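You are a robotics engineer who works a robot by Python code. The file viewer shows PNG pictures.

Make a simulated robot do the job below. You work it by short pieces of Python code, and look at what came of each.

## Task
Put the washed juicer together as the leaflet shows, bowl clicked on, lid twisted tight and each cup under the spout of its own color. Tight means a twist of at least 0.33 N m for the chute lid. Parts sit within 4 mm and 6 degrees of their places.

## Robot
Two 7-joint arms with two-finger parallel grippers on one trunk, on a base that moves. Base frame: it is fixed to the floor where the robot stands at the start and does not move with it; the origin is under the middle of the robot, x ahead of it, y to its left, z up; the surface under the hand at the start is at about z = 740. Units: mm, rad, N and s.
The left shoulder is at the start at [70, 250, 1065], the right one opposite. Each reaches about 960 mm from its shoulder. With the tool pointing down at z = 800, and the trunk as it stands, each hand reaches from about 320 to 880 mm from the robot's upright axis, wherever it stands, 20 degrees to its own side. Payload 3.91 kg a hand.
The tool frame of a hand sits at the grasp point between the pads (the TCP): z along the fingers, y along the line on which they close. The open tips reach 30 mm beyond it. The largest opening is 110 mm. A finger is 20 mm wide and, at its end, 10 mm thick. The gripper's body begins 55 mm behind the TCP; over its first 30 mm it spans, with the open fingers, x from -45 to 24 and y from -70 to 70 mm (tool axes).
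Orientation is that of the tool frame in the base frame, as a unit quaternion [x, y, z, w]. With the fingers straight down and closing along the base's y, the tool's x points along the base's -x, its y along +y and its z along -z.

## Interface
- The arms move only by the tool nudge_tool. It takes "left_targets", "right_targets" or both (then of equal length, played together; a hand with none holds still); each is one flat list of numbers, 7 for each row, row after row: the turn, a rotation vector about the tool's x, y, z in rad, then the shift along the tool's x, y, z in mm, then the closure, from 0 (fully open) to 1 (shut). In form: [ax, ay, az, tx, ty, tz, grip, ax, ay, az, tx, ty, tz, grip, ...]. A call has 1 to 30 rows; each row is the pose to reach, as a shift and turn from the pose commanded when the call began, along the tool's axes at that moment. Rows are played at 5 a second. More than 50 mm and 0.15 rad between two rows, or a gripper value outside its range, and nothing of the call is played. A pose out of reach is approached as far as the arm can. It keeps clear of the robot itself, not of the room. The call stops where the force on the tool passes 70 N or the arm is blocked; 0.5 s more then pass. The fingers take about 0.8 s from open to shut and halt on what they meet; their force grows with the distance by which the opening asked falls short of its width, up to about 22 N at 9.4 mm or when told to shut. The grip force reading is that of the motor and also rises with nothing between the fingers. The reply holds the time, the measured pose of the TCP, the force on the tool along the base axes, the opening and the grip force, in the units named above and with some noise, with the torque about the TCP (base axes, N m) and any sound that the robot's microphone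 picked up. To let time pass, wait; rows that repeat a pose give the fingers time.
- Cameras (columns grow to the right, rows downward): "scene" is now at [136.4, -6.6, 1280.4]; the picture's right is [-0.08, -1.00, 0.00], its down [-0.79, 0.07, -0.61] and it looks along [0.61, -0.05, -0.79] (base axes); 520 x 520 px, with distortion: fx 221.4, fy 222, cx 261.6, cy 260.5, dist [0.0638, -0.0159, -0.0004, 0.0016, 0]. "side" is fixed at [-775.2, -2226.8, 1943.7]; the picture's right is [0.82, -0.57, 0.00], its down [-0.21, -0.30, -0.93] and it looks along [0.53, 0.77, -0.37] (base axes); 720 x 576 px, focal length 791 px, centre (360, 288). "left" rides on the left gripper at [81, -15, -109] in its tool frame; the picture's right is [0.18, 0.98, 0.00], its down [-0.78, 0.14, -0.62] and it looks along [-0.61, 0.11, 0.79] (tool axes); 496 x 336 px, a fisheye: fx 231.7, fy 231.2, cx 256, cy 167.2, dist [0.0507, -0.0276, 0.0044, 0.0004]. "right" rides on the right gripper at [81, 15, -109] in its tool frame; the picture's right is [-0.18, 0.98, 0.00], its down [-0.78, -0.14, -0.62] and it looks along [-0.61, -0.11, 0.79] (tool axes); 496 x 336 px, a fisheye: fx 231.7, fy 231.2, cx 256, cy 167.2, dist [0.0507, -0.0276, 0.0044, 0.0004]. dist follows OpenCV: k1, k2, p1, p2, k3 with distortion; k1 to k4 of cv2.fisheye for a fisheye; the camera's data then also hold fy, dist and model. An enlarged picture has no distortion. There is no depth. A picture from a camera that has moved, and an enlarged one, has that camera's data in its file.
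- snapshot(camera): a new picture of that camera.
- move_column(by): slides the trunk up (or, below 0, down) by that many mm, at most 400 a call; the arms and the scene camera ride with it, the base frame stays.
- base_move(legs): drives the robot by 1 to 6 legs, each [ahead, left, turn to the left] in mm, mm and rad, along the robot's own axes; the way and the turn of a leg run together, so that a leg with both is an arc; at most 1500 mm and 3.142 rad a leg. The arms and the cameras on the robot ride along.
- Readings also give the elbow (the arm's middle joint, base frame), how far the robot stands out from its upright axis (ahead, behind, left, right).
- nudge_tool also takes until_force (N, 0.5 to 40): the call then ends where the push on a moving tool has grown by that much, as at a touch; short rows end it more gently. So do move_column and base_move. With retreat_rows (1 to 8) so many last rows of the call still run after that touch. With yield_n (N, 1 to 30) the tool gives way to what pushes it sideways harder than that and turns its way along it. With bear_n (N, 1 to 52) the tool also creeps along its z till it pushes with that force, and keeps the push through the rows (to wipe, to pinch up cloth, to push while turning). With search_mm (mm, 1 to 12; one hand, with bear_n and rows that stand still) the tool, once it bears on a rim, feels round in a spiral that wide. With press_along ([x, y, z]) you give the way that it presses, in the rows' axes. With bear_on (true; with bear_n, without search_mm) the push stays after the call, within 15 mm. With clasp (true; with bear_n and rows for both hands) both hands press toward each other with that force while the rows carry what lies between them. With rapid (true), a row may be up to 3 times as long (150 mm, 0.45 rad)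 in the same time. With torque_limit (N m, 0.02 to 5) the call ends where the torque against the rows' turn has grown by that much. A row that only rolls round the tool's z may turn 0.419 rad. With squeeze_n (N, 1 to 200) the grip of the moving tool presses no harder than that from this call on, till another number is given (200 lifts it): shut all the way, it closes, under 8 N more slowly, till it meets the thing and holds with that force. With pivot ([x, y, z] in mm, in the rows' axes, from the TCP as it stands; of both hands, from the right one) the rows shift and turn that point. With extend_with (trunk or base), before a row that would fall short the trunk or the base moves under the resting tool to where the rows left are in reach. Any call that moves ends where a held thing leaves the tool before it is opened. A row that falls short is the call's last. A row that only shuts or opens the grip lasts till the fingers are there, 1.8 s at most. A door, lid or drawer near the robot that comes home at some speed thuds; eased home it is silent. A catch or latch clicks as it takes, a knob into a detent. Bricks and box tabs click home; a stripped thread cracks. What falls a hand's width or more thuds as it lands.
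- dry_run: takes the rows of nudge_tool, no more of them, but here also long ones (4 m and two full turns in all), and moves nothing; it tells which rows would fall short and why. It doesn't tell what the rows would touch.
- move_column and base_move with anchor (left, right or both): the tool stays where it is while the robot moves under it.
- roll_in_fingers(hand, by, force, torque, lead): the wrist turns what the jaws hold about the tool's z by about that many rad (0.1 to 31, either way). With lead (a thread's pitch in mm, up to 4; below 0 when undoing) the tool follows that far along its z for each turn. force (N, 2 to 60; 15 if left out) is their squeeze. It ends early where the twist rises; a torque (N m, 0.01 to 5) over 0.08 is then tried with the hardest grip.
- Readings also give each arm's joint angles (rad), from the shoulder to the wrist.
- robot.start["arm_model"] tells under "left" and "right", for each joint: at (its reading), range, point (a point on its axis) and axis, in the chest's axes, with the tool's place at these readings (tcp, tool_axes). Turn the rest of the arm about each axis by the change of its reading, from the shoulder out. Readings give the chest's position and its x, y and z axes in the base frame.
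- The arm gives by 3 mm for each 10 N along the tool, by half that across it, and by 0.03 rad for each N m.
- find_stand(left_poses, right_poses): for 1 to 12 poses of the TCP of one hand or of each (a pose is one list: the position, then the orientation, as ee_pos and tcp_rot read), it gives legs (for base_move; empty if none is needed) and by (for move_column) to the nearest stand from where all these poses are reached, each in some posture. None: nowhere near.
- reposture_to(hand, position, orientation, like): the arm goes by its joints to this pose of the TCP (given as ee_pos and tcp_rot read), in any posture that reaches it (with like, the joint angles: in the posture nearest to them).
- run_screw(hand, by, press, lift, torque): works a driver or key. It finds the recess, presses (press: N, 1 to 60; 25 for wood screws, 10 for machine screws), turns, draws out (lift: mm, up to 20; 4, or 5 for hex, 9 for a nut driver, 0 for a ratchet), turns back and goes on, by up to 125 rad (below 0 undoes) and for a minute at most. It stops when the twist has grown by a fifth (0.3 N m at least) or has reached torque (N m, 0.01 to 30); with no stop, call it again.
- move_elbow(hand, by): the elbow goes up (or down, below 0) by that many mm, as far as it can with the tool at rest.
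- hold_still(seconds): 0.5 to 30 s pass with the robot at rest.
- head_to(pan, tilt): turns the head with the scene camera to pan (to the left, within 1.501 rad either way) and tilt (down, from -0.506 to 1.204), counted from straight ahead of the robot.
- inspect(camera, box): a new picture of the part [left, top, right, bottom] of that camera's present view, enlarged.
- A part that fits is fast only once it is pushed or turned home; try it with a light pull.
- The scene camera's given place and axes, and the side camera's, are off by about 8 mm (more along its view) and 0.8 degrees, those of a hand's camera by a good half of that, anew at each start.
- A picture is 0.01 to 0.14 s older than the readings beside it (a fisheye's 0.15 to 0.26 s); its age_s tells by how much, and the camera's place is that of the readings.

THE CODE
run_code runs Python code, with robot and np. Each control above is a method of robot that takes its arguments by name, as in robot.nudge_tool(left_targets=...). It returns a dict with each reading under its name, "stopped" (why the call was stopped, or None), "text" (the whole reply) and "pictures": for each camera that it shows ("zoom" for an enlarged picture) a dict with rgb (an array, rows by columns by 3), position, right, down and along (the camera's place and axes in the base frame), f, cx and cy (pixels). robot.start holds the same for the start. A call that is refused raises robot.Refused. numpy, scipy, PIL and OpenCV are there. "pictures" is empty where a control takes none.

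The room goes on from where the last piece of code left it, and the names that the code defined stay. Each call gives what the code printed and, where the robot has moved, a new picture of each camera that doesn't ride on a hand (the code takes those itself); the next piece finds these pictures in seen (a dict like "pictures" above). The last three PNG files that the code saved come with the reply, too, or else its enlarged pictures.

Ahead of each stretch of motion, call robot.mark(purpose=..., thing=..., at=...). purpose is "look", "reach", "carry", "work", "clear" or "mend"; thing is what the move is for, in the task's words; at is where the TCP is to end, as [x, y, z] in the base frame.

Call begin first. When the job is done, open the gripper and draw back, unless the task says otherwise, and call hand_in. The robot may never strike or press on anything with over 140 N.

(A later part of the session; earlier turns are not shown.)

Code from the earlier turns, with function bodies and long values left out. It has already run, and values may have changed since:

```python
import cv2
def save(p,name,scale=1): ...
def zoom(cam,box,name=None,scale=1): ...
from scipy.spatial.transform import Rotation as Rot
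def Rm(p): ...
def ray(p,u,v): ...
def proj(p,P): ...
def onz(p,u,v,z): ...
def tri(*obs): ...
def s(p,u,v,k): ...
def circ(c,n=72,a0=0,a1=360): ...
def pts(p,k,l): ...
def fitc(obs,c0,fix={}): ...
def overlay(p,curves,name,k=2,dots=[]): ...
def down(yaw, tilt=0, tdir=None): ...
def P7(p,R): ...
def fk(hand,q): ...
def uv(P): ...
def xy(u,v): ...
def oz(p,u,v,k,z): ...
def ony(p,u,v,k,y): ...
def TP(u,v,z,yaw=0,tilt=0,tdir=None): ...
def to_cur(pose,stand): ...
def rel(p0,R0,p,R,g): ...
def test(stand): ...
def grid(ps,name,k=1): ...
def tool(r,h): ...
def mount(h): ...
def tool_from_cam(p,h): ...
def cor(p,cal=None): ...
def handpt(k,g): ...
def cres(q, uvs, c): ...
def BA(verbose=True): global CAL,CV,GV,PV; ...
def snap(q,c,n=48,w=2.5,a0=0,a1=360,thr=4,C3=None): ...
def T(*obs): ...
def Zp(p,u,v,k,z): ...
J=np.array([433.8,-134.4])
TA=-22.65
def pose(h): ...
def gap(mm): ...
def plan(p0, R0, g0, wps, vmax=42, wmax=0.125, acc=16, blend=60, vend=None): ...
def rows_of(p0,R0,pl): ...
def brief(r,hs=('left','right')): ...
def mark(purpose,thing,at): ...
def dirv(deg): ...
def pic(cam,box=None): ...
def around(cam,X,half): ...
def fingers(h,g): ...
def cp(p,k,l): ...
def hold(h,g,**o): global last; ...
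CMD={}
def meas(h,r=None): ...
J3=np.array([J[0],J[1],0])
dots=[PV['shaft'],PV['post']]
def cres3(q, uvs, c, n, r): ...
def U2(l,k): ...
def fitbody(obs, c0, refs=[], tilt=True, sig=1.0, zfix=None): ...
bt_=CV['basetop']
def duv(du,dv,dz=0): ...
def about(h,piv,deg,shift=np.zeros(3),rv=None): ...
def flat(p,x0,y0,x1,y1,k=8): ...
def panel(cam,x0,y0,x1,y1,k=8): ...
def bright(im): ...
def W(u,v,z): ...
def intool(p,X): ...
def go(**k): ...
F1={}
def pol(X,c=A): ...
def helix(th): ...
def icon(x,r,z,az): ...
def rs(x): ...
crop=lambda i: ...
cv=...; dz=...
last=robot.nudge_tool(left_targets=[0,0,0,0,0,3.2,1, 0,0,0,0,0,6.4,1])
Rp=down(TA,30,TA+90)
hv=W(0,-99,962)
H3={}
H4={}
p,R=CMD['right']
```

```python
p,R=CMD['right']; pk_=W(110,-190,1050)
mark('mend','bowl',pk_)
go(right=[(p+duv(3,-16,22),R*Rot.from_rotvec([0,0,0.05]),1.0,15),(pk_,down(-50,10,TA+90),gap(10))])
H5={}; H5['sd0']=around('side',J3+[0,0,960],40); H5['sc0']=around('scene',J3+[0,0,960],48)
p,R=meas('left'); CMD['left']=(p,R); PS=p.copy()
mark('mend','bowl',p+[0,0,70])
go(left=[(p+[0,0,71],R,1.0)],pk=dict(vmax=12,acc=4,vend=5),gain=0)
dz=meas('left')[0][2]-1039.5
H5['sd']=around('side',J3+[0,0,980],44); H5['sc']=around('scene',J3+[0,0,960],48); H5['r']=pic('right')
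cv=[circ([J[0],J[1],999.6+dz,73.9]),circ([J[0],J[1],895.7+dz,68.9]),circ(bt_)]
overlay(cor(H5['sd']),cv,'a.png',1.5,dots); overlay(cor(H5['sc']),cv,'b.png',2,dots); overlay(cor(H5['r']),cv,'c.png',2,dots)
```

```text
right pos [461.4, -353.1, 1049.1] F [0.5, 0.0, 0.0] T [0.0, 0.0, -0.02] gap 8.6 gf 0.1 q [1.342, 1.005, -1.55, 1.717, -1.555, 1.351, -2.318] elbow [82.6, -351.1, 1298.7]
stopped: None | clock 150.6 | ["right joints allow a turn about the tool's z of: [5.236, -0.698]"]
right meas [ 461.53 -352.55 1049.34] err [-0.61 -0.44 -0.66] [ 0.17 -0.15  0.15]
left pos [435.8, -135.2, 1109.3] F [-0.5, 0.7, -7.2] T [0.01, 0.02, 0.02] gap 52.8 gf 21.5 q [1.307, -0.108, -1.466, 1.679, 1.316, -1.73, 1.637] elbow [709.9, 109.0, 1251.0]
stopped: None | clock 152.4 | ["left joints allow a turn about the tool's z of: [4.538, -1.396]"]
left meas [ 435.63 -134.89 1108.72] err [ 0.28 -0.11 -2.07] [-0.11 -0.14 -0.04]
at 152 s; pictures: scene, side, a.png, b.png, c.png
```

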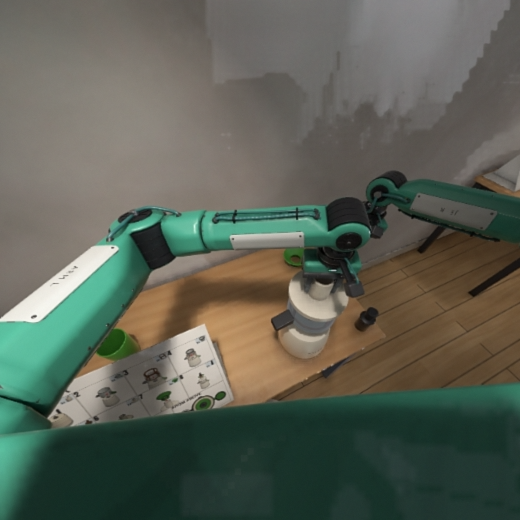

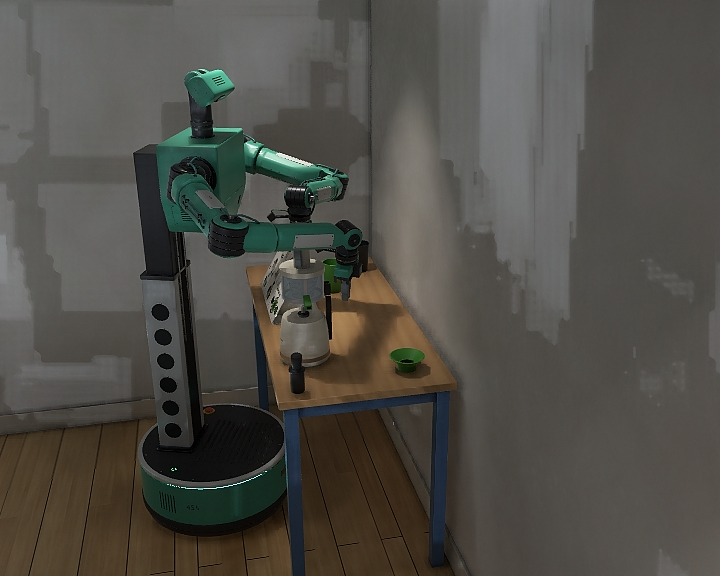

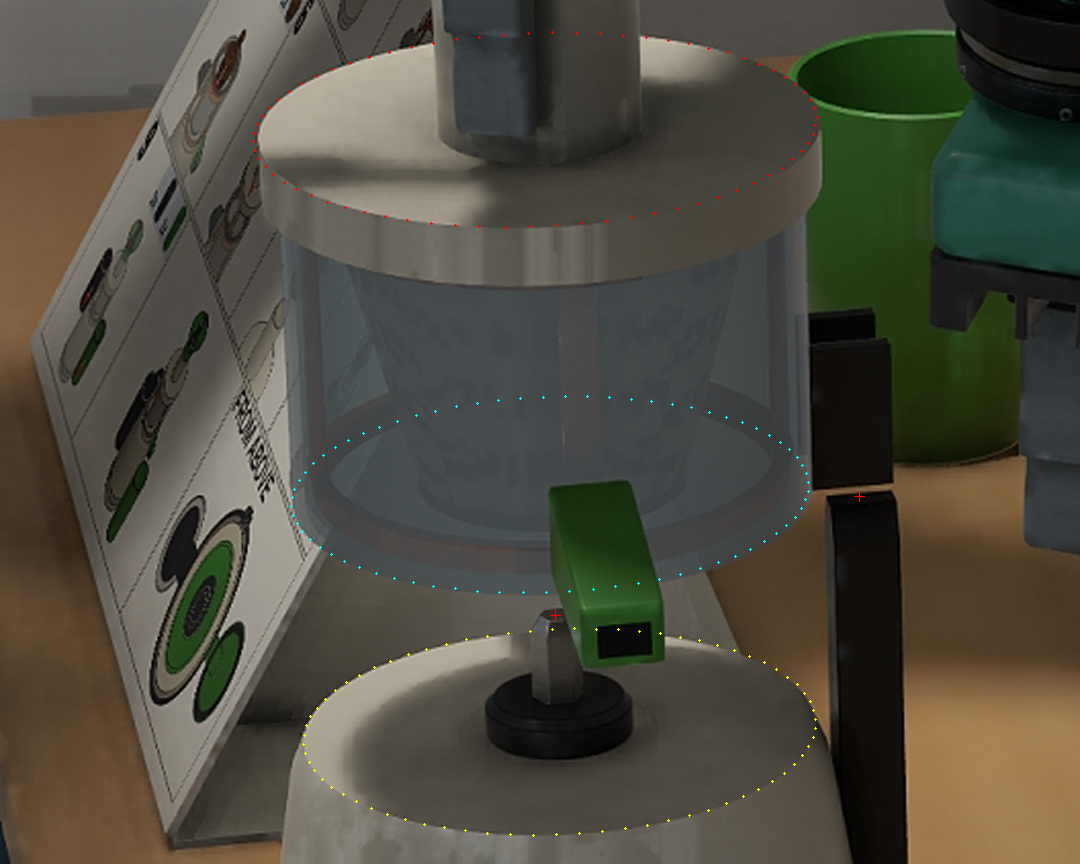

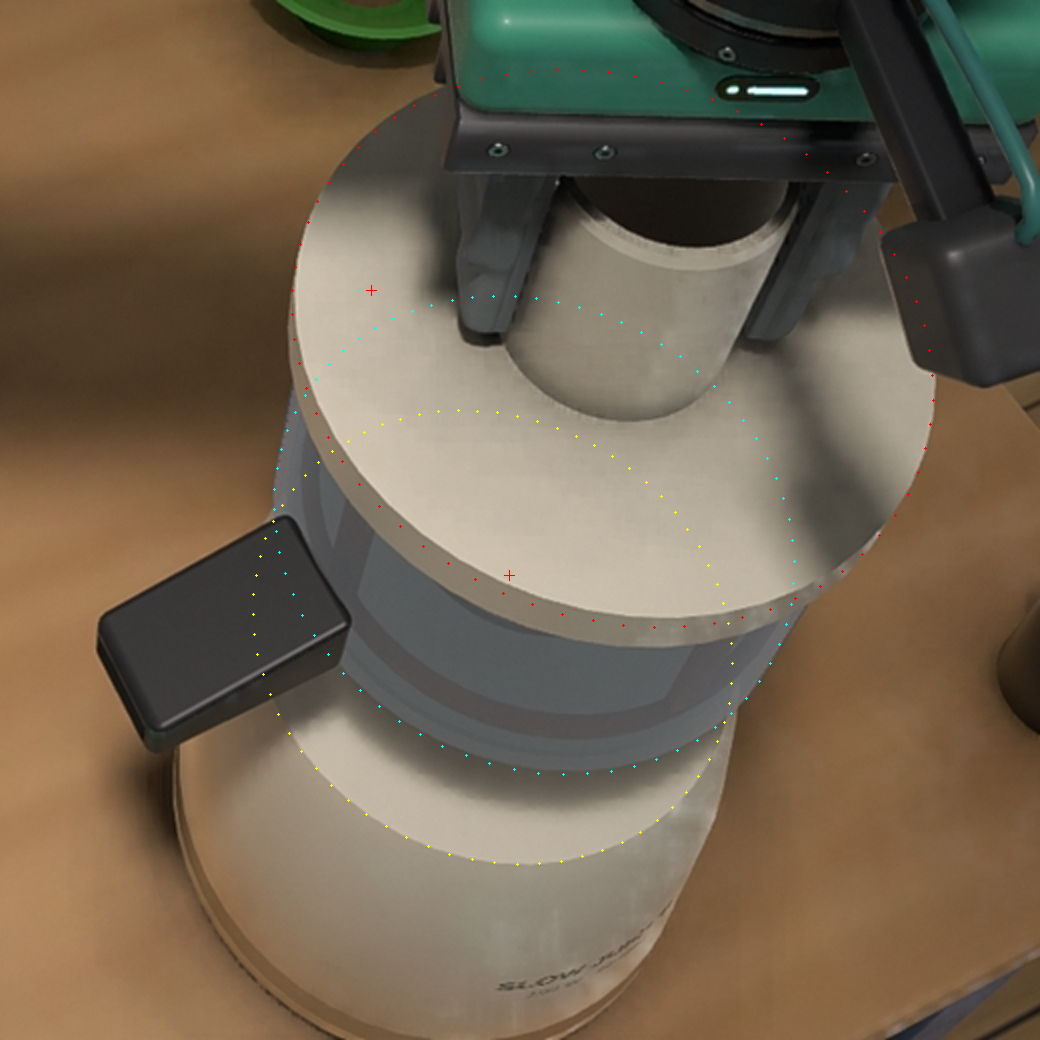

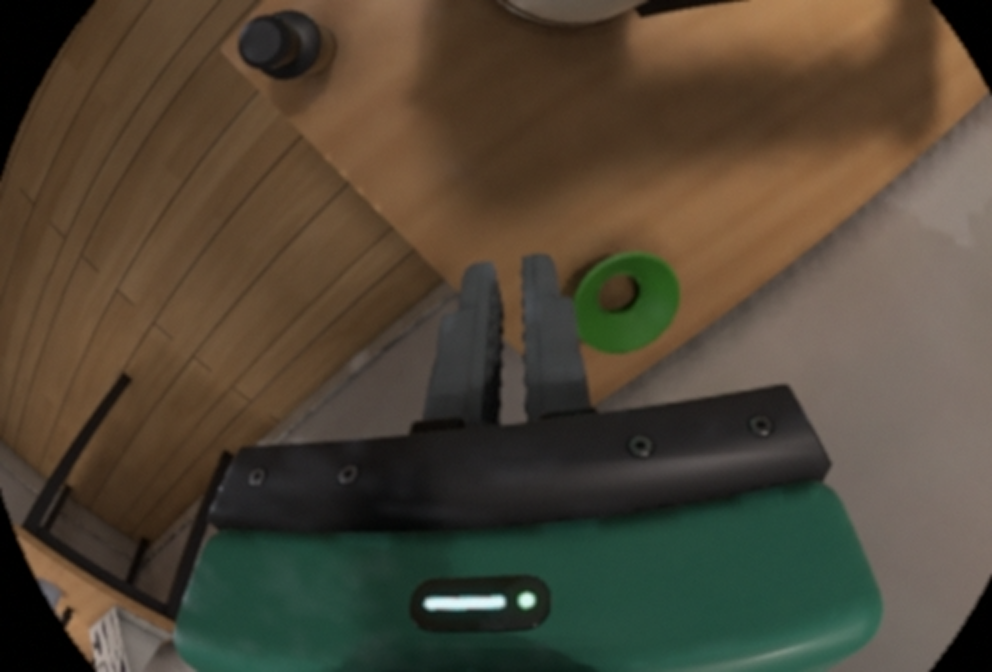

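```python
def sn(p,c,a0,a1,n=24,w=3,thr=5): return snap(cor(p),np.array(c,float),n=n,w=w,a0=a0,a1=a1,thr=thr)
zb=895.7+dz
e1=sn(H5['sc'],[J[0]-0.5,J[1]-1.5,zb+103.9,73.9],0,165,w=3); e2=sn(H5['sc'],[J[0],J[1],zb,68.9],80,165,w=2.5); e3=sn(H5['sc'],bt_,70,160,w=2)
e4=sn(H5['sd'],[J[0],J[1],zb+103.9,73.9],100,385,n=40,w=3); e5=sn(H5['sd'],[J[0],J[1],zb,68.9],155,235,w=3); e6=sn(H5['sd'],bt_,150,330,w=2); e7=sn(H5['sd'],[J[0],J[1],zb+89.2,73.9],170,310,w=3)
print([len(e) for e in(e1,e2,e3,e4,e5,e6,e7)])
obs=[(H5['sc'],e1,103.9,73.9),(H5['sc'],e2,0,68.9),(H5['sd'],e4,103.9,73.9),(H5['sd'],e5,0,68.9)]
x=fitbody(obs,[J[0],J[1],zb],[(H5['sc'],e3,bt_),(H5['sd'],e6,bt_)])
t,R=meas('left'); print('tool lean',np.degrees(R.apply([0,0,-1])))
n=np.array([x[3],x[4],1]); n/=np.linalg.norm(n)
def circ3(c,n,r):
    a=np.cross(n,[0,1,0]); a/=np.linalg.norm(a); b=np.cross(n,a); t=np.linspace(0,2*np.pi,80); return c+r*(np.outer(np.cos(t),a)+np.outer(np.sin(t),b))
cv=[circ3(x[:3]+103.9*n,n,73.9),circ3(x[:3],n,68.9),circ3(x[:3]+89.2*n,n,73.9)]
overlay(cor(H5['sd']),cv,'a.png',1.5); overlay(cor(H5['sc']),cv,'b.png',2)
a_=(Zp(H5['sc'],99,621,2,x[2]+18.3)+Zp(H5['sc'],156,727,2,x[2]+18.3))/2; print('yaw ccw',-np.degrees(np.arctan2(*(uv(a_)-uv(x)))))
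a_=(Zp(F1['sc'],56,745,2,914)+Zp(F1['sc'],112,846,2,914))/2; print('yaw when clicked',-np.degrees(np.arctan2(*uv(a_))))
```

```text
[18, 24, 24, 31, 22, 22, 8]
centre [ 433.92 -135.09  965.03] uv [ 0.38 -0.59] lean deg x,y [ 0.22 -0.41] cam shifts [-0.01  0.1  -0.35  0.21  0.14  0.06] rms 0.33
tool lean [-0.3  -0.06 57.29]
yaw ccw 0.15177921872539263
yaw when clicked 0.30195892084364195
at 152 s; pictures: a.png, b.png
```

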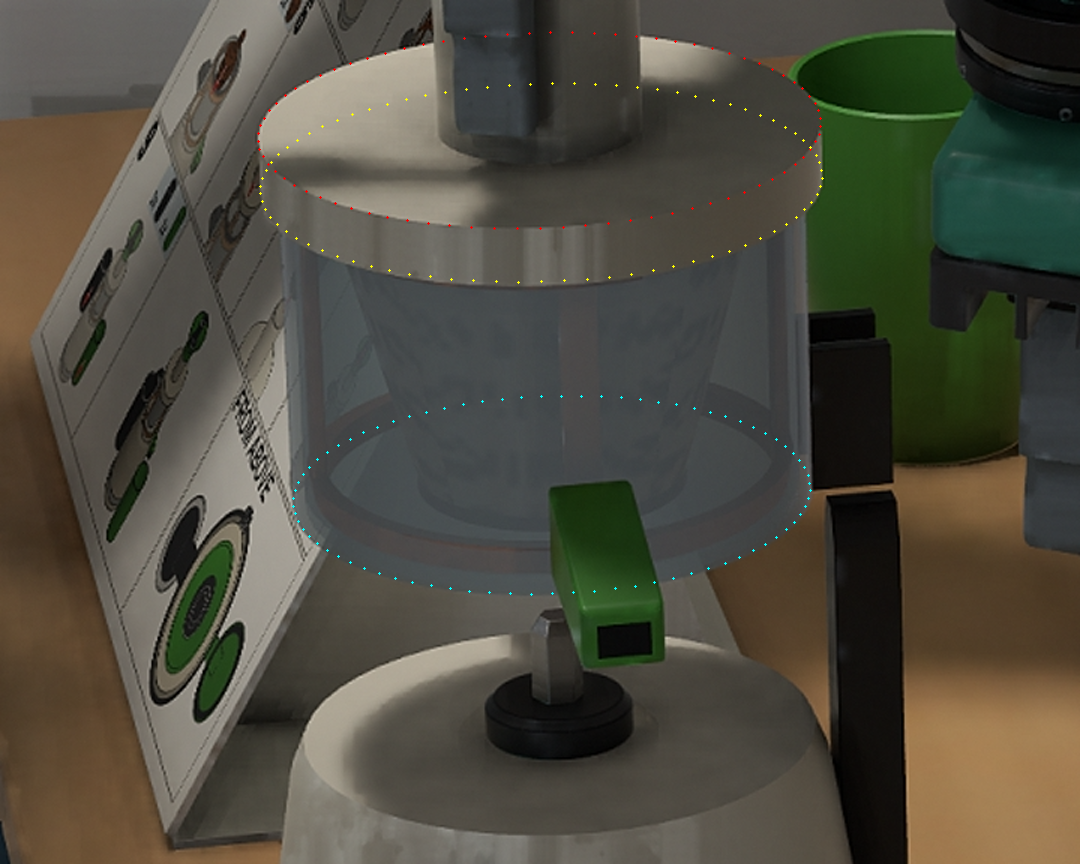

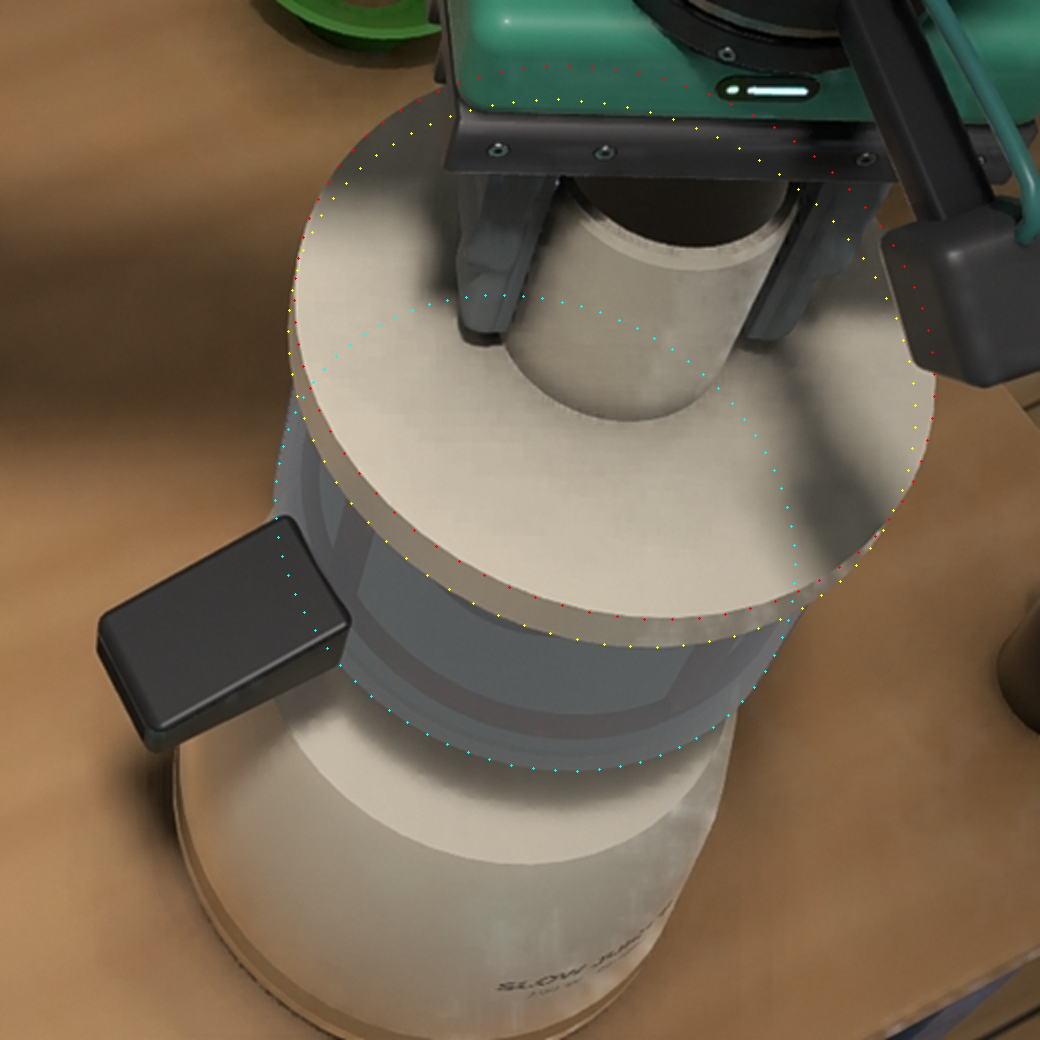

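```python
rv=np.cross(n,[0,0,1])*0.8
p1,R1_=about('left',x[:3],0,duv(-0.35,0.55),rv=rv)
mark('mend','bowl',J3+[0,0,1039.5])
t1=p1+[0,0,-60]
go(left=[(p1+[0,0,-3],R1_,1.0,2),(t1,R1_,1.0)],opts=dict(until_force=6),pk=dict(vmax=6,acc=3,vend=3),gain=0)
if last['stopped'] is None: CMD['left']=(t1,R1_)
print('height',meas('left')[0][2]-1039.5)
```

```text
left pos [435.2, -134.1, 1050.8] F [0.1, -0.4, -7.3] T [0.03, 0.0, 0.04] gap 52.8 gf 21.1 q [1.234, -0.093, -1.552, 1.656, 1.225, -1.644, 1.616] elbow [711.4, 119.7, 1220.4]
stopped: None | clock 155.3 | ["left joints allow a turn about the tool's z of: [4.538, -1.571]"]
left meas [ 435.3  -133.81 1049.95] err [ 0.51 -0.51 -0.84] [-0.43  0.09  0.04]
height 10.447113936867936
at 155 s; pictures: scene, side
```

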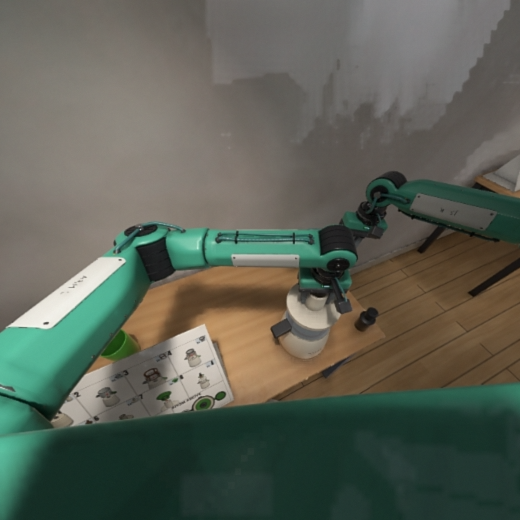

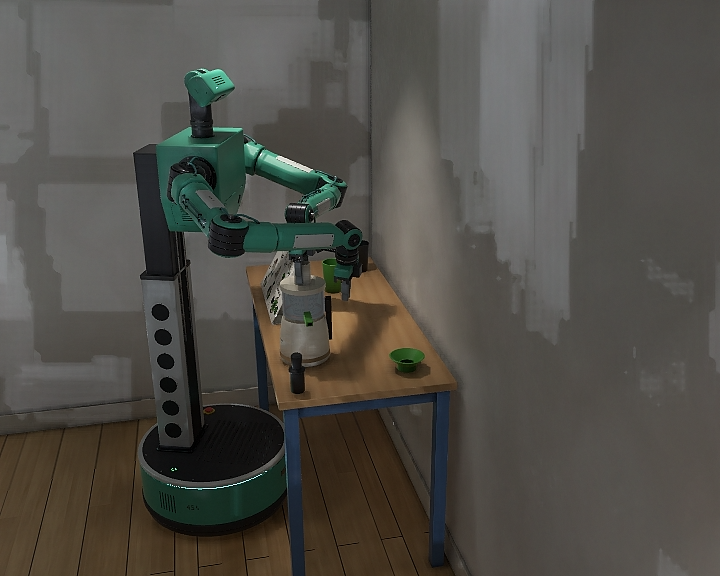

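```python
p,R=CMD['left']
go(left=[(p+[0,0,-26],R,1.0)],opts=dict(until_force=26),pk=dict(vmax=2.5,acc=2,vend=3),gain=0)
print('height',meas('left')[0][2]-1039.5)
H6={}; H6['sd2']=around('side',J3+[0,0,960],40)
overlay(cor(H6['sd2']),[circ([J[0],J[1],999.6,73.9]),circ(bt_)],'a.png',1.5,dots)
```

```text
left pos [434.8, -133.5, 1040.7] F [0.2, -0.3, -2.7] T [0.09, -0.04, 0.0] gap 52.8 gf 21.5 q [1.22, -0.093, -1.56, 1.648, 1.211, -1.637, 1.611] elbow [703.3, 116.8, 1213.5]
stopped: stopped in row 10 (left hand): the force on the tool changed by as much as was asked; the commanded pose now lies on the row's line, as far along as the tool got | clock 157.9 | ["left joints allow a turn about the tool's z of: [4.538, -1.571]", "stopped in row 10 (left hand): the force on the tool changed by as much as was asked; the commanded pose now lies on the row's line, as far along as the tool got"]
left meas [ 434.74 -133.94 1040.6 ] err [-0.05 -0.64 15.81] [-0.27  0.19  0.06]
height 1.099166324192538
at 158 s; pictures: scene, side, a.png
```

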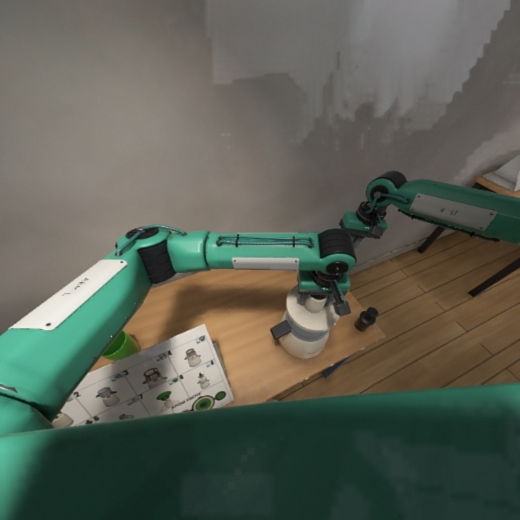

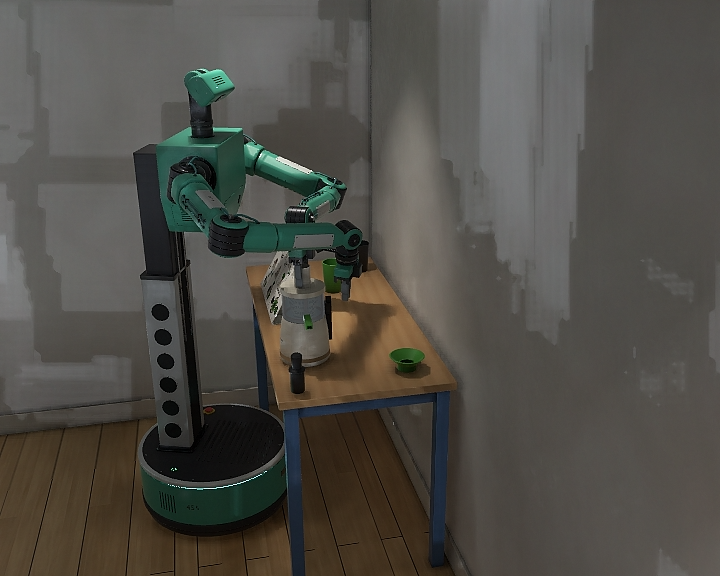

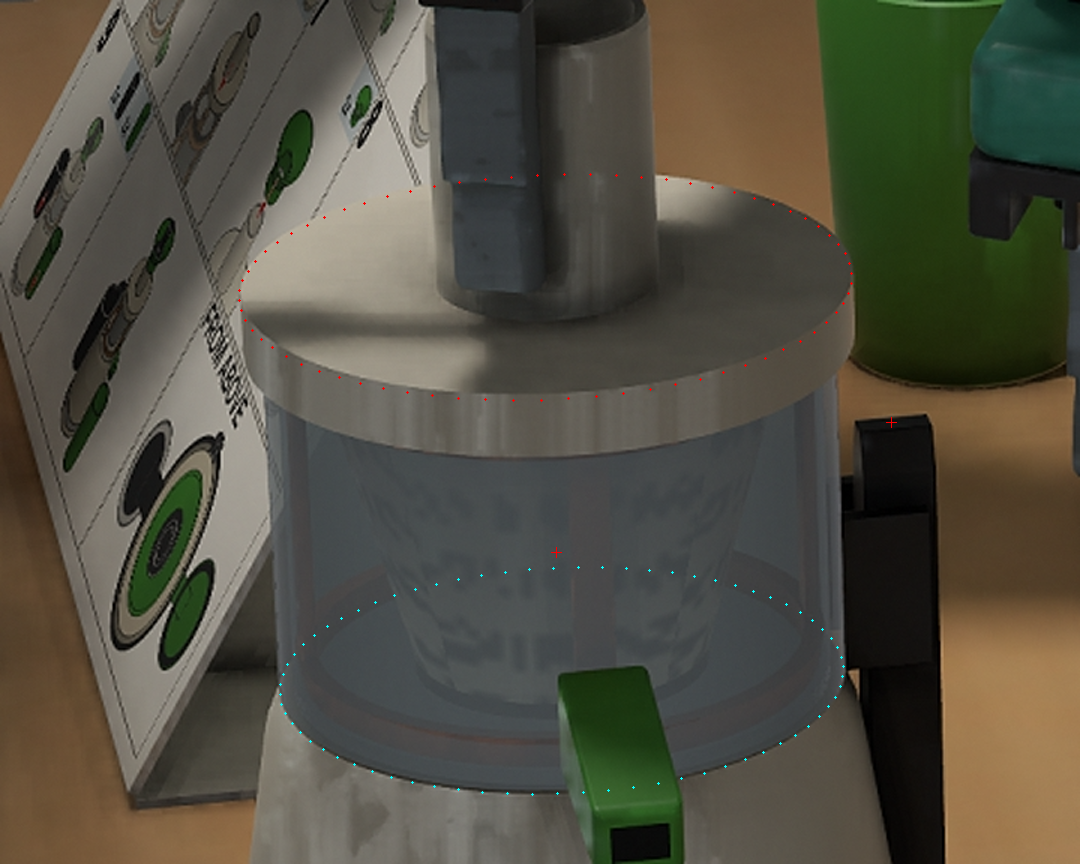

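```python
p=around('scene',np.array([433.8,-134.4,930]),60); save(p,'a.png',1)
p2=around('side',np.array([433.8,-134.4,930]),50); save(p2,'b.png',1)
p3=pic('right'); save(p3,'c.png',2)
print(p['rgb'].shape,p2['rgb'].shape)
```

```text
(520, 520, 3) (576, 720, 3)
at 158 s; pictures: a.png, b.png, c.png
```

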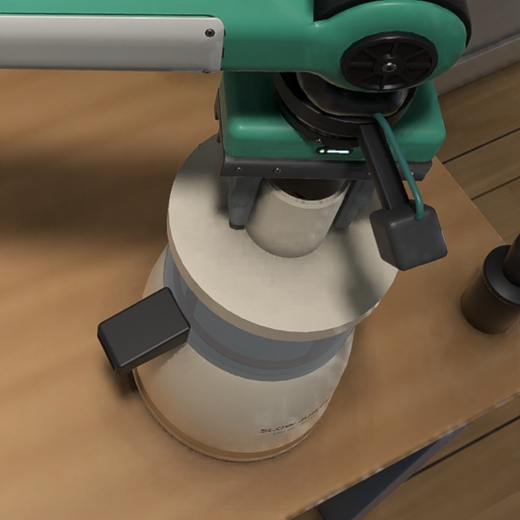

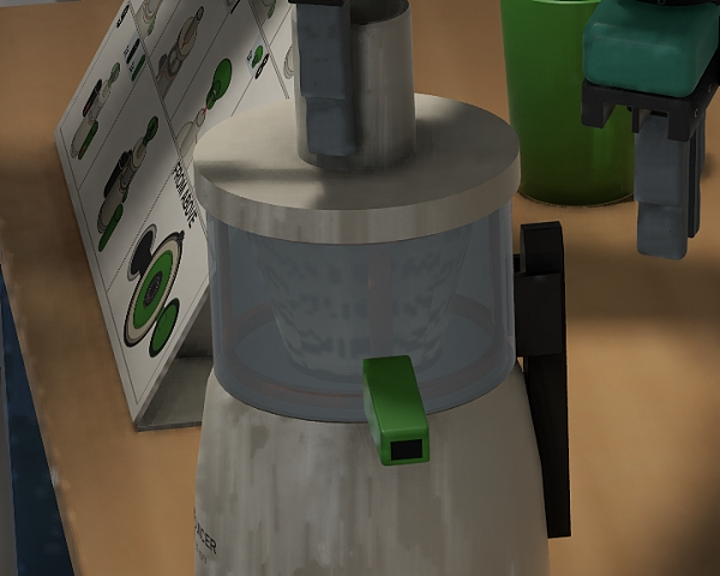

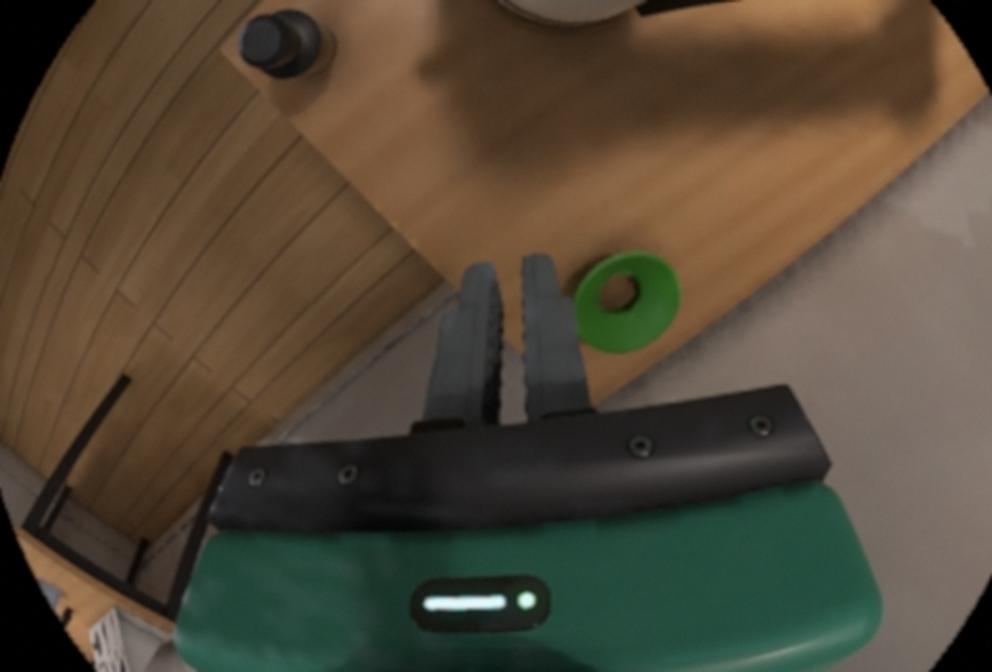

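```python
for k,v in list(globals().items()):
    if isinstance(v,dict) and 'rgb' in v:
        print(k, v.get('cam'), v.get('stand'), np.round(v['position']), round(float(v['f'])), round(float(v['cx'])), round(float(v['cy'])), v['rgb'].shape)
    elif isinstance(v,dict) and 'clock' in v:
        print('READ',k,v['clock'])
import os,glob,time
for f in sorted(glob.glob('*.png'),key=os.path.getmtime): print(f,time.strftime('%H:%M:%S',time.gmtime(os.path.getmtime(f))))
```

```text
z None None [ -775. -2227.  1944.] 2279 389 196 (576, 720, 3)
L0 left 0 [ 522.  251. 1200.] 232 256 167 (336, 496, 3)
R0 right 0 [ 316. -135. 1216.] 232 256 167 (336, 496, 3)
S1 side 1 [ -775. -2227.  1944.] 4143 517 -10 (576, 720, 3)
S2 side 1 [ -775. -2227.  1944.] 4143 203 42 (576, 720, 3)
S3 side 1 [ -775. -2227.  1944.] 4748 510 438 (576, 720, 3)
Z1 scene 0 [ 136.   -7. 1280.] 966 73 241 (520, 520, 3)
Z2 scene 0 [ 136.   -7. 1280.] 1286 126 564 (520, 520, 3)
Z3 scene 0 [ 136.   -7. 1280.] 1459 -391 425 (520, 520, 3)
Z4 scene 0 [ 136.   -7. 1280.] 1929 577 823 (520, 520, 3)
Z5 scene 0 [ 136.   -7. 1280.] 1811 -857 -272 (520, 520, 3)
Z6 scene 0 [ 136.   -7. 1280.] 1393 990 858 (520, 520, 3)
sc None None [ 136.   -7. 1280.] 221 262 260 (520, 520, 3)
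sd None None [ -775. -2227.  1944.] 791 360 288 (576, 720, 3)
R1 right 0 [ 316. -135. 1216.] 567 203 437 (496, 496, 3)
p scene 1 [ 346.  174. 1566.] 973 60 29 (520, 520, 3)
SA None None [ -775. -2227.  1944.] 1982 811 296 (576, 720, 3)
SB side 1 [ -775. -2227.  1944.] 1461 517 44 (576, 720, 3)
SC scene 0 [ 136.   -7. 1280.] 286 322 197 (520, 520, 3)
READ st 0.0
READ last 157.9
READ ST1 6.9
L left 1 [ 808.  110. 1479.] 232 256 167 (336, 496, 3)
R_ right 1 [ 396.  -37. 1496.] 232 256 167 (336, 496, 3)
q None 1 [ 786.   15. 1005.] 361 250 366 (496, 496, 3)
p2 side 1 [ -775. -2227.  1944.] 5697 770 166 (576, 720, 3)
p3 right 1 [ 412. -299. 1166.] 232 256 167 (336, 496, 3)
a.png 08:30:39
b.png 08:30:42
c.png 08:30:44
at 158 s; pictures: none, as the robot has not moved
```

```python
mark('mend','bowl',[434,-134,1039])
last=robot.nudge_tool(left_targets=[0,0,0,0,0,0,1.0]*6,bear_n=40)
brief(last,['left'])
print(meas('left')[0])
```

```text
left pos [434.8, -134.4, 1033.0] F [0.9, 2.5, 25.4] T [0.22, -0.33, 0.02] gap 52.7 gf 21.4 q [1.21, -0.098, -1.571, 1.634, 1.194, -1.628, 1.602] elbow [704.1, 119.4, 1211.8]
stopped: None | clock 159.2 | ["left joints allow a turn about the tool's z of: [4.538, -1.745]"]
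[ 434.46 -134.09 1032.26]
at 159 s; pictures: scene, side
```

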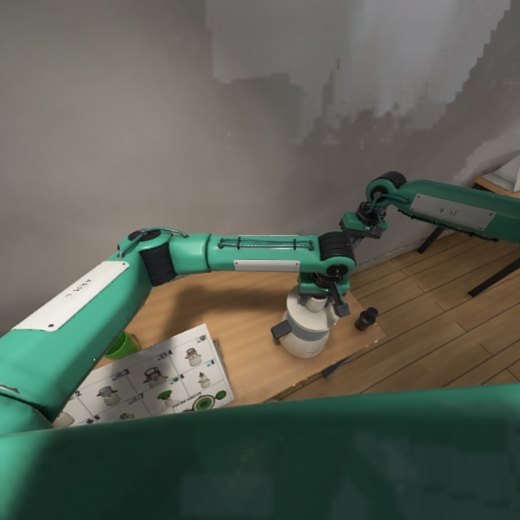

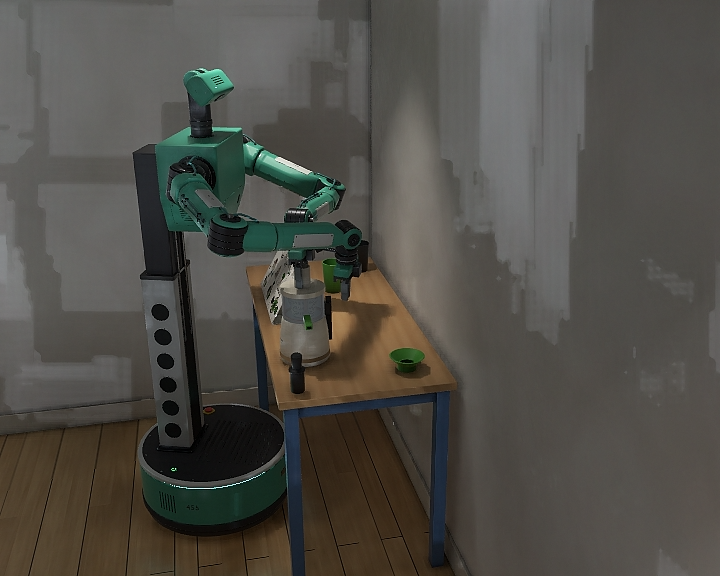

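```python
pA=p2
pB=around('side',np.array([433.8,-134.4,930]),50); save(pB,'b.png',1)
print(pA['f'],pA['cx'],pA['cy'],pB['f'],pB['cx'],pB['cy'])
def shift(pA,pB,box):
    a=cv2.cvtColor(np.asarray(pA['rgb']).astype(np.uint8),cv2.COLOR_RGB2GRAY).astype(np.float32); b=cv2.cvtColor(np.asarray(pB['rgb']).astype(np.uint8),cv2.COLOR_RGB2GRAY).astype(np.float32)
    x0,y0,x1,y1=box; m=20
    t=a[y0:y1,x0:x1]; s=b[max(0,y0-m):y1+m,max(0,x0-m):x1+m]; r=cv2.matchTemplate(s,t,cv2.TM_CCOEFF_NORMED); _,v,_,(i,j)=cv2.minMaxLoc(r)
    def sub(a,b,c): return 0.5*(a-c)/(a-2*b+c)
    try: di=sub(*r[j,i-1:i+2]); dj=sub(*r[j-1:j+2,i])
    except: di=dj=0
    return round(i+di+max(0,x0-m)-x0,2),round(j+dj+max(0,y0-m)-y0,2),round(v,3)
for n,b in dict(spout=(355,350,440,475),lidL=(190,130,260,230),lidR=(470,120,530,230),post=(520,215,575,280),finger=(295,80,365,165),base=(190,470,260,550)).items(): print(n,shift(pA,pB,b))
```

```text
5697.2 770.4 165.6 5697.2 770.4 165.6
spout (np.float32(-0.79), np.float32(2.94), 0.982)
lidL (np.float32(-0.07), np.float32(0.41), 0.938)
lidR (np.float32(-0.19), np.float32(0.59), 0.951)
post (np.float32(0.03), np.float32(0.04), 0.993)
finger (np.float32(-0.22), np.float32(4.17), 0.944)
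base (np.float32(0.0), np.float32(-0.01), 0.993)
at 159 s; pictures: b.png
```

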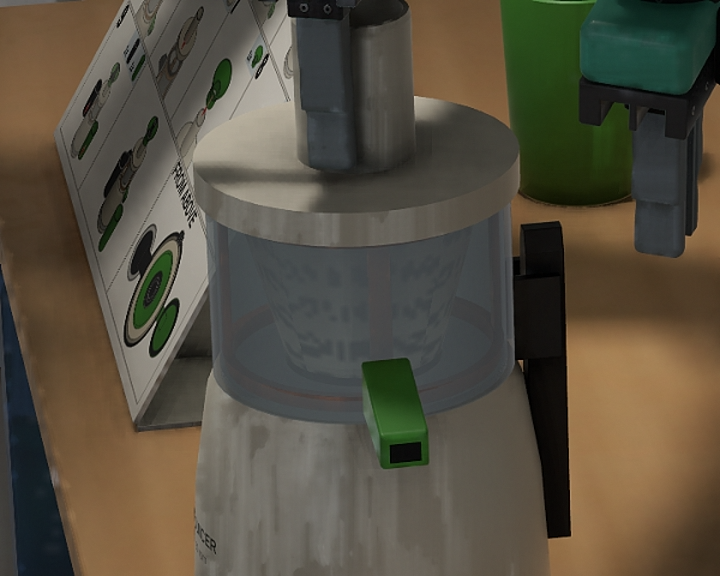

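```python
CMD['left']=meas('left')
Rs=down(TA,30,TA+90)
mark('mend','bowl',W(0,-99,952))
go(right=[(W(10,-132,1010),Rs,gap(10),30),(W(0,-99,960),Rs,gap(10))])
brief(last,['left'])
p=around('side',W(0,-80,950),50); save(p,'b.png',1)
```

```text
right pos [396.3, -224.9, 959.9] F [0.9, 0.0, -0.4] T [0.01, 0.01, -0.03] gap 8.6 gf 0.1 q [1.059, 1.145, -1.571, 1.927, -1.41, 1.012, -2.88] elbow [15.8, -332.6, 1263.4]
stopped: None | clock 162.1 | ["right joints allow a turn about the tool's z of: [5.934, 0.0]"]
right meas [ 395.63 -224.78  960.54] err [-0.05  0.99  0.54] [-0.12  0.    0.14]
left pos [434.8, -134.4, 1033.0] F [2.2, 3.1, 23.1] T [0.17, -0.18, 0.04] gap 52.9 gf 20.8 q [1.21, -0.096, -1.569, 1.634, 1.194, -1.628, 1.602] elbow [705.6, 118.5, 1209.2]
stopped: None | clock 162.1 | ["right joints allow a turn about the tool's z of: [5.934, 0.0]"]
at 162 s; pictures: scene, side, b.png
```

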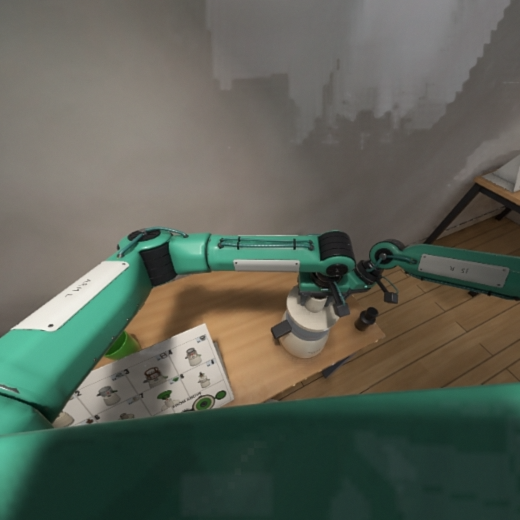

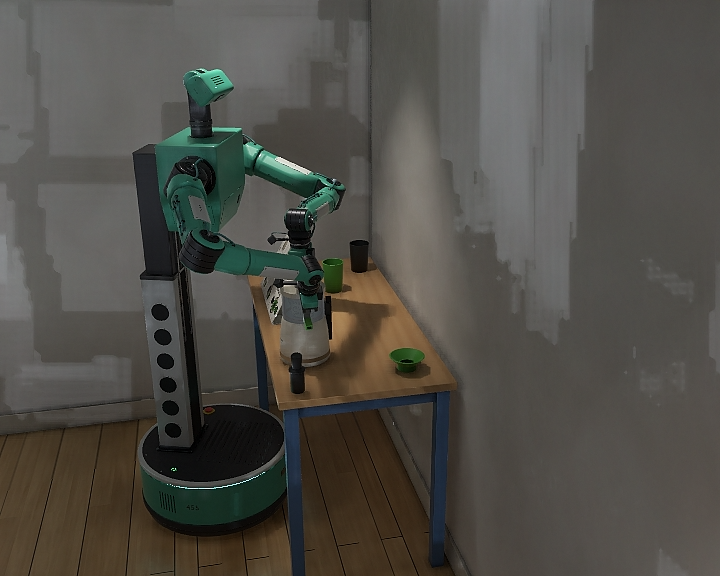

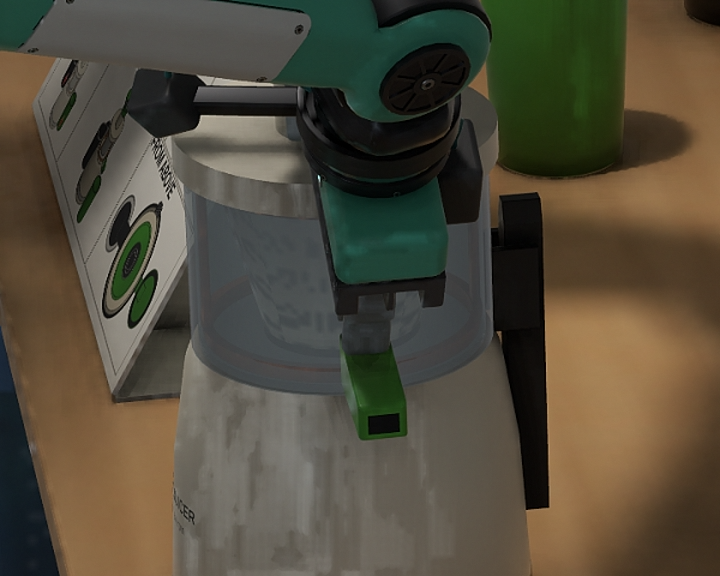

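```python
d=CMD['right'][1].inv().apply([0,0,-1.])
mark('mend','bowl',W(0,-99,952))
last=robot.nudge_tool(right_targets=[0,0,0,0,0,0,gap(10)]*8,bear_n=30,press_along=[float(x) for x in d])
brief(last)
print(meas('right')[0])
```

```text
left pos [434.8, -134.4, 1033.0] F [3.0, -0.1, 23.2] T [0.2, -0.22, 0.01] gap 52.9 gf 22.0 q [1.208, -0.098, -1.569, 1.625, 1.196, -1.625, 1.595] elbow [705.4, 119.6, 1211.5]
right pos [395.3, -225.9, 952.7] F [-5.7, 0.2, 29.9] T [0.16, 0.18, -0.01] gap 6.6 gf 0.0 q [1.045, 1.136, -1.567, 1.904, -1.401, 1.005, -2.901] elbow [14.1, -331.5, 1257.8]
stopped: None | clock 163.8 | ["right joints allow a turn about the tool's z of: [5.934, 0.0]"]
[ 395.25 -225.    953.21]
at 164 s; pictures: scene, side
```

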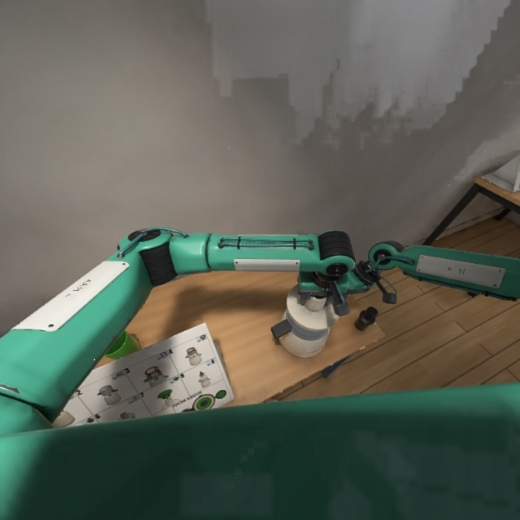

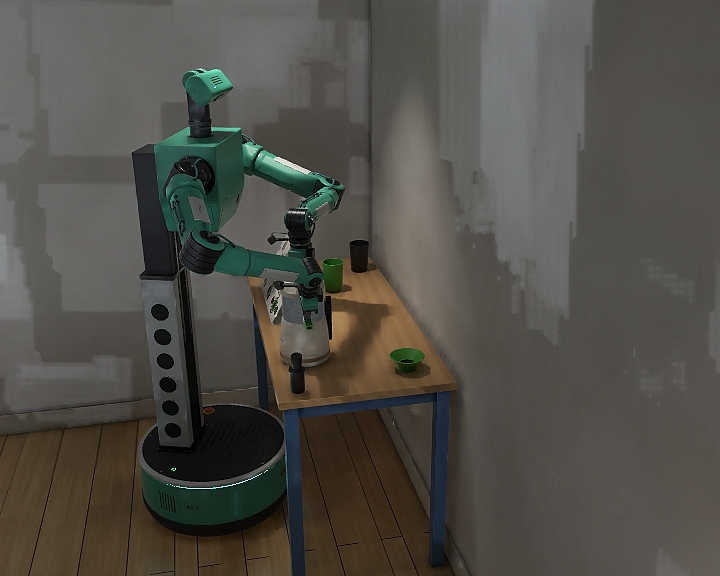

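```python
mark('work','bowl',[434.6,-134.2,1035])
up=CMD['right'][1].inv().apply([0,0,1.])
Lr=[];Rr=[]
for s,sr in zip([3,6,8.5,10.5,10.5,10.5,10.5],[6,13,20,24,24,24,24]):
    Lr+=[0,0,0,0,0,-s,1.0]; Rr+=[0,0,0,*[float(x) for x in up*sr],gap(10)]
last=robot.nudge_tool(left_targets=Lr,right_targets=Rr)
brief(last)
CMD['right']=meas('right'); print(meas('left')[0],CMD['right'][0])
pC=around('side',np.array([433.8,-134.4,930]),50); save(pC,'b.png',1)
for n,b in dict(spout=(370,430,440,475),fork=(515,270,570,370),bowlL=(200,330,260,420),base=(190,470,260,550)).items(): print(n,shift(pB,pC,b))
```

```text
left pos [435.1, -134.8, 1033.2] F [0.6, 0.7, -0.8] T [-0.03, -0.18, 0.01] gap 52.9 gf 22.1 q [1.21, -0.094, -1.567, 1.641, 1.196, -1.63, 1.606] elbow [705.3, 121.5, 1210.0]
right pos [395.7, -223.9, 964.7] F [0.3, -1.4, 0.2] T [0.01, 0.03, -0.01] gap 9.9 gf 0.1 q [1.059, 1.152, -1.557, 1.941, -1.41, 1.023, -2.869] elbow [12.5, -330.7, 1263.2]
stopped: None | clock 165.9 | ["left joints allow a turn about the tool's z of: [4.538, -1.571]", "right joints allow a turn about the tool's z of: [5.934, 0.0]"]
[ 434.92 -134.61 1032.96] [ 395.61 -224.28  964.92]
spout (np.float32(0.44), np.float32(0.04), 0.956)
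fork (np.float32(0.13), np.float32(0.03), 0.994)
bowlL (np.float32(0.09), np.float32(-0.32), 0.993)
base (np.float32(0.0), np.float32(0.0), 0.993)
at 166 s; pictures: scene, side, b.png
```

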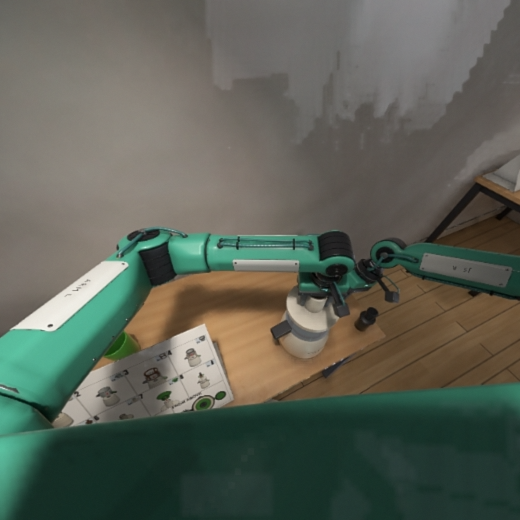

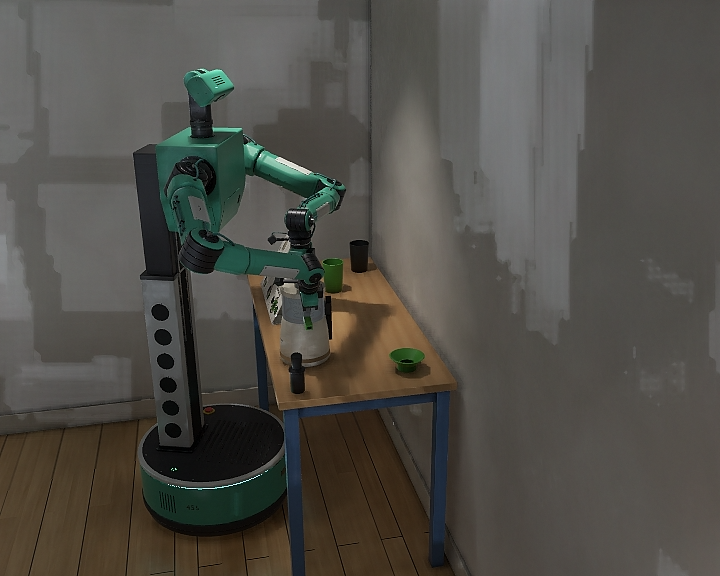

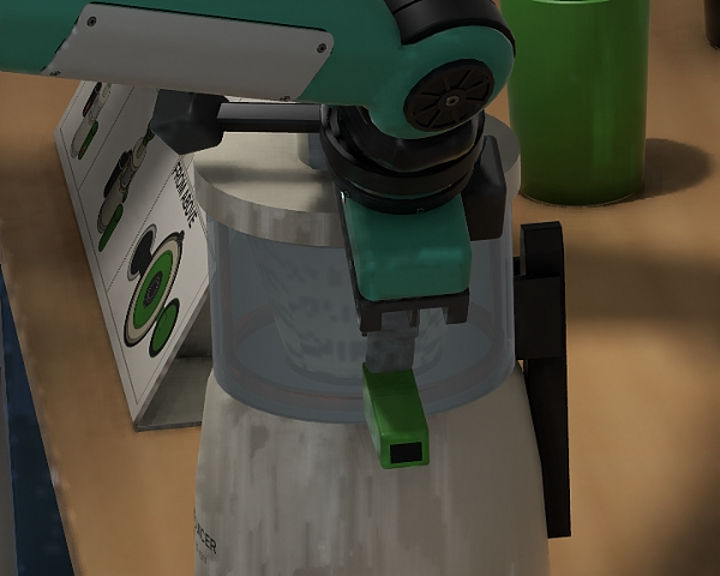

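```python
Lr=[]
for s in [1.5,3,4.5,4.5,4.5,4.5]: Lr+=[0,0,0,0,0,-s,1.0]
last=robot.nudge_tool(left_targets=Lr)
brief(last,['left']); print(meas('left')[0])
pD=around('side',np.array([433.8,-134.4,930]),50); save(pD,'b.png',1)
for n,b in dict(spout=(370,430,440,475),fork=(515,270,570,370),bowlL=(200,330,260,420),base=(190,470,260,550)).items(): print(n,shift(pB,pD,b))
```

```text
left pos [435.3, -133.5, 1035.3] F [-0.2, 0.6, -5.4] T [-0.02, -0.02, 0.03] gap 52.9 gf 22.1 q [1.21, -0.091, -1.562, 1.646, 1.199, -1.634, 1.607] elbow [704.0, 123.6, 1208.4]
stopped: None | clock 167.2 | ["left joints allow a turn about the tool's z of: [4.538, -1.571]"]
[ 435.5  -133.63 1035.02]
spout (np.float32(-0.9), np.float32(-5.13), 0.941)
fork (np.float32(-0.07), np.float32(-3.96), 0.965)
bowlL (np.float32(0.07), np.float32(-0.84), 0.975)
base (np.float32(0.0), np.float32(0.0), 0.993)
at 167 s; pictures: scene, side, b.png
```

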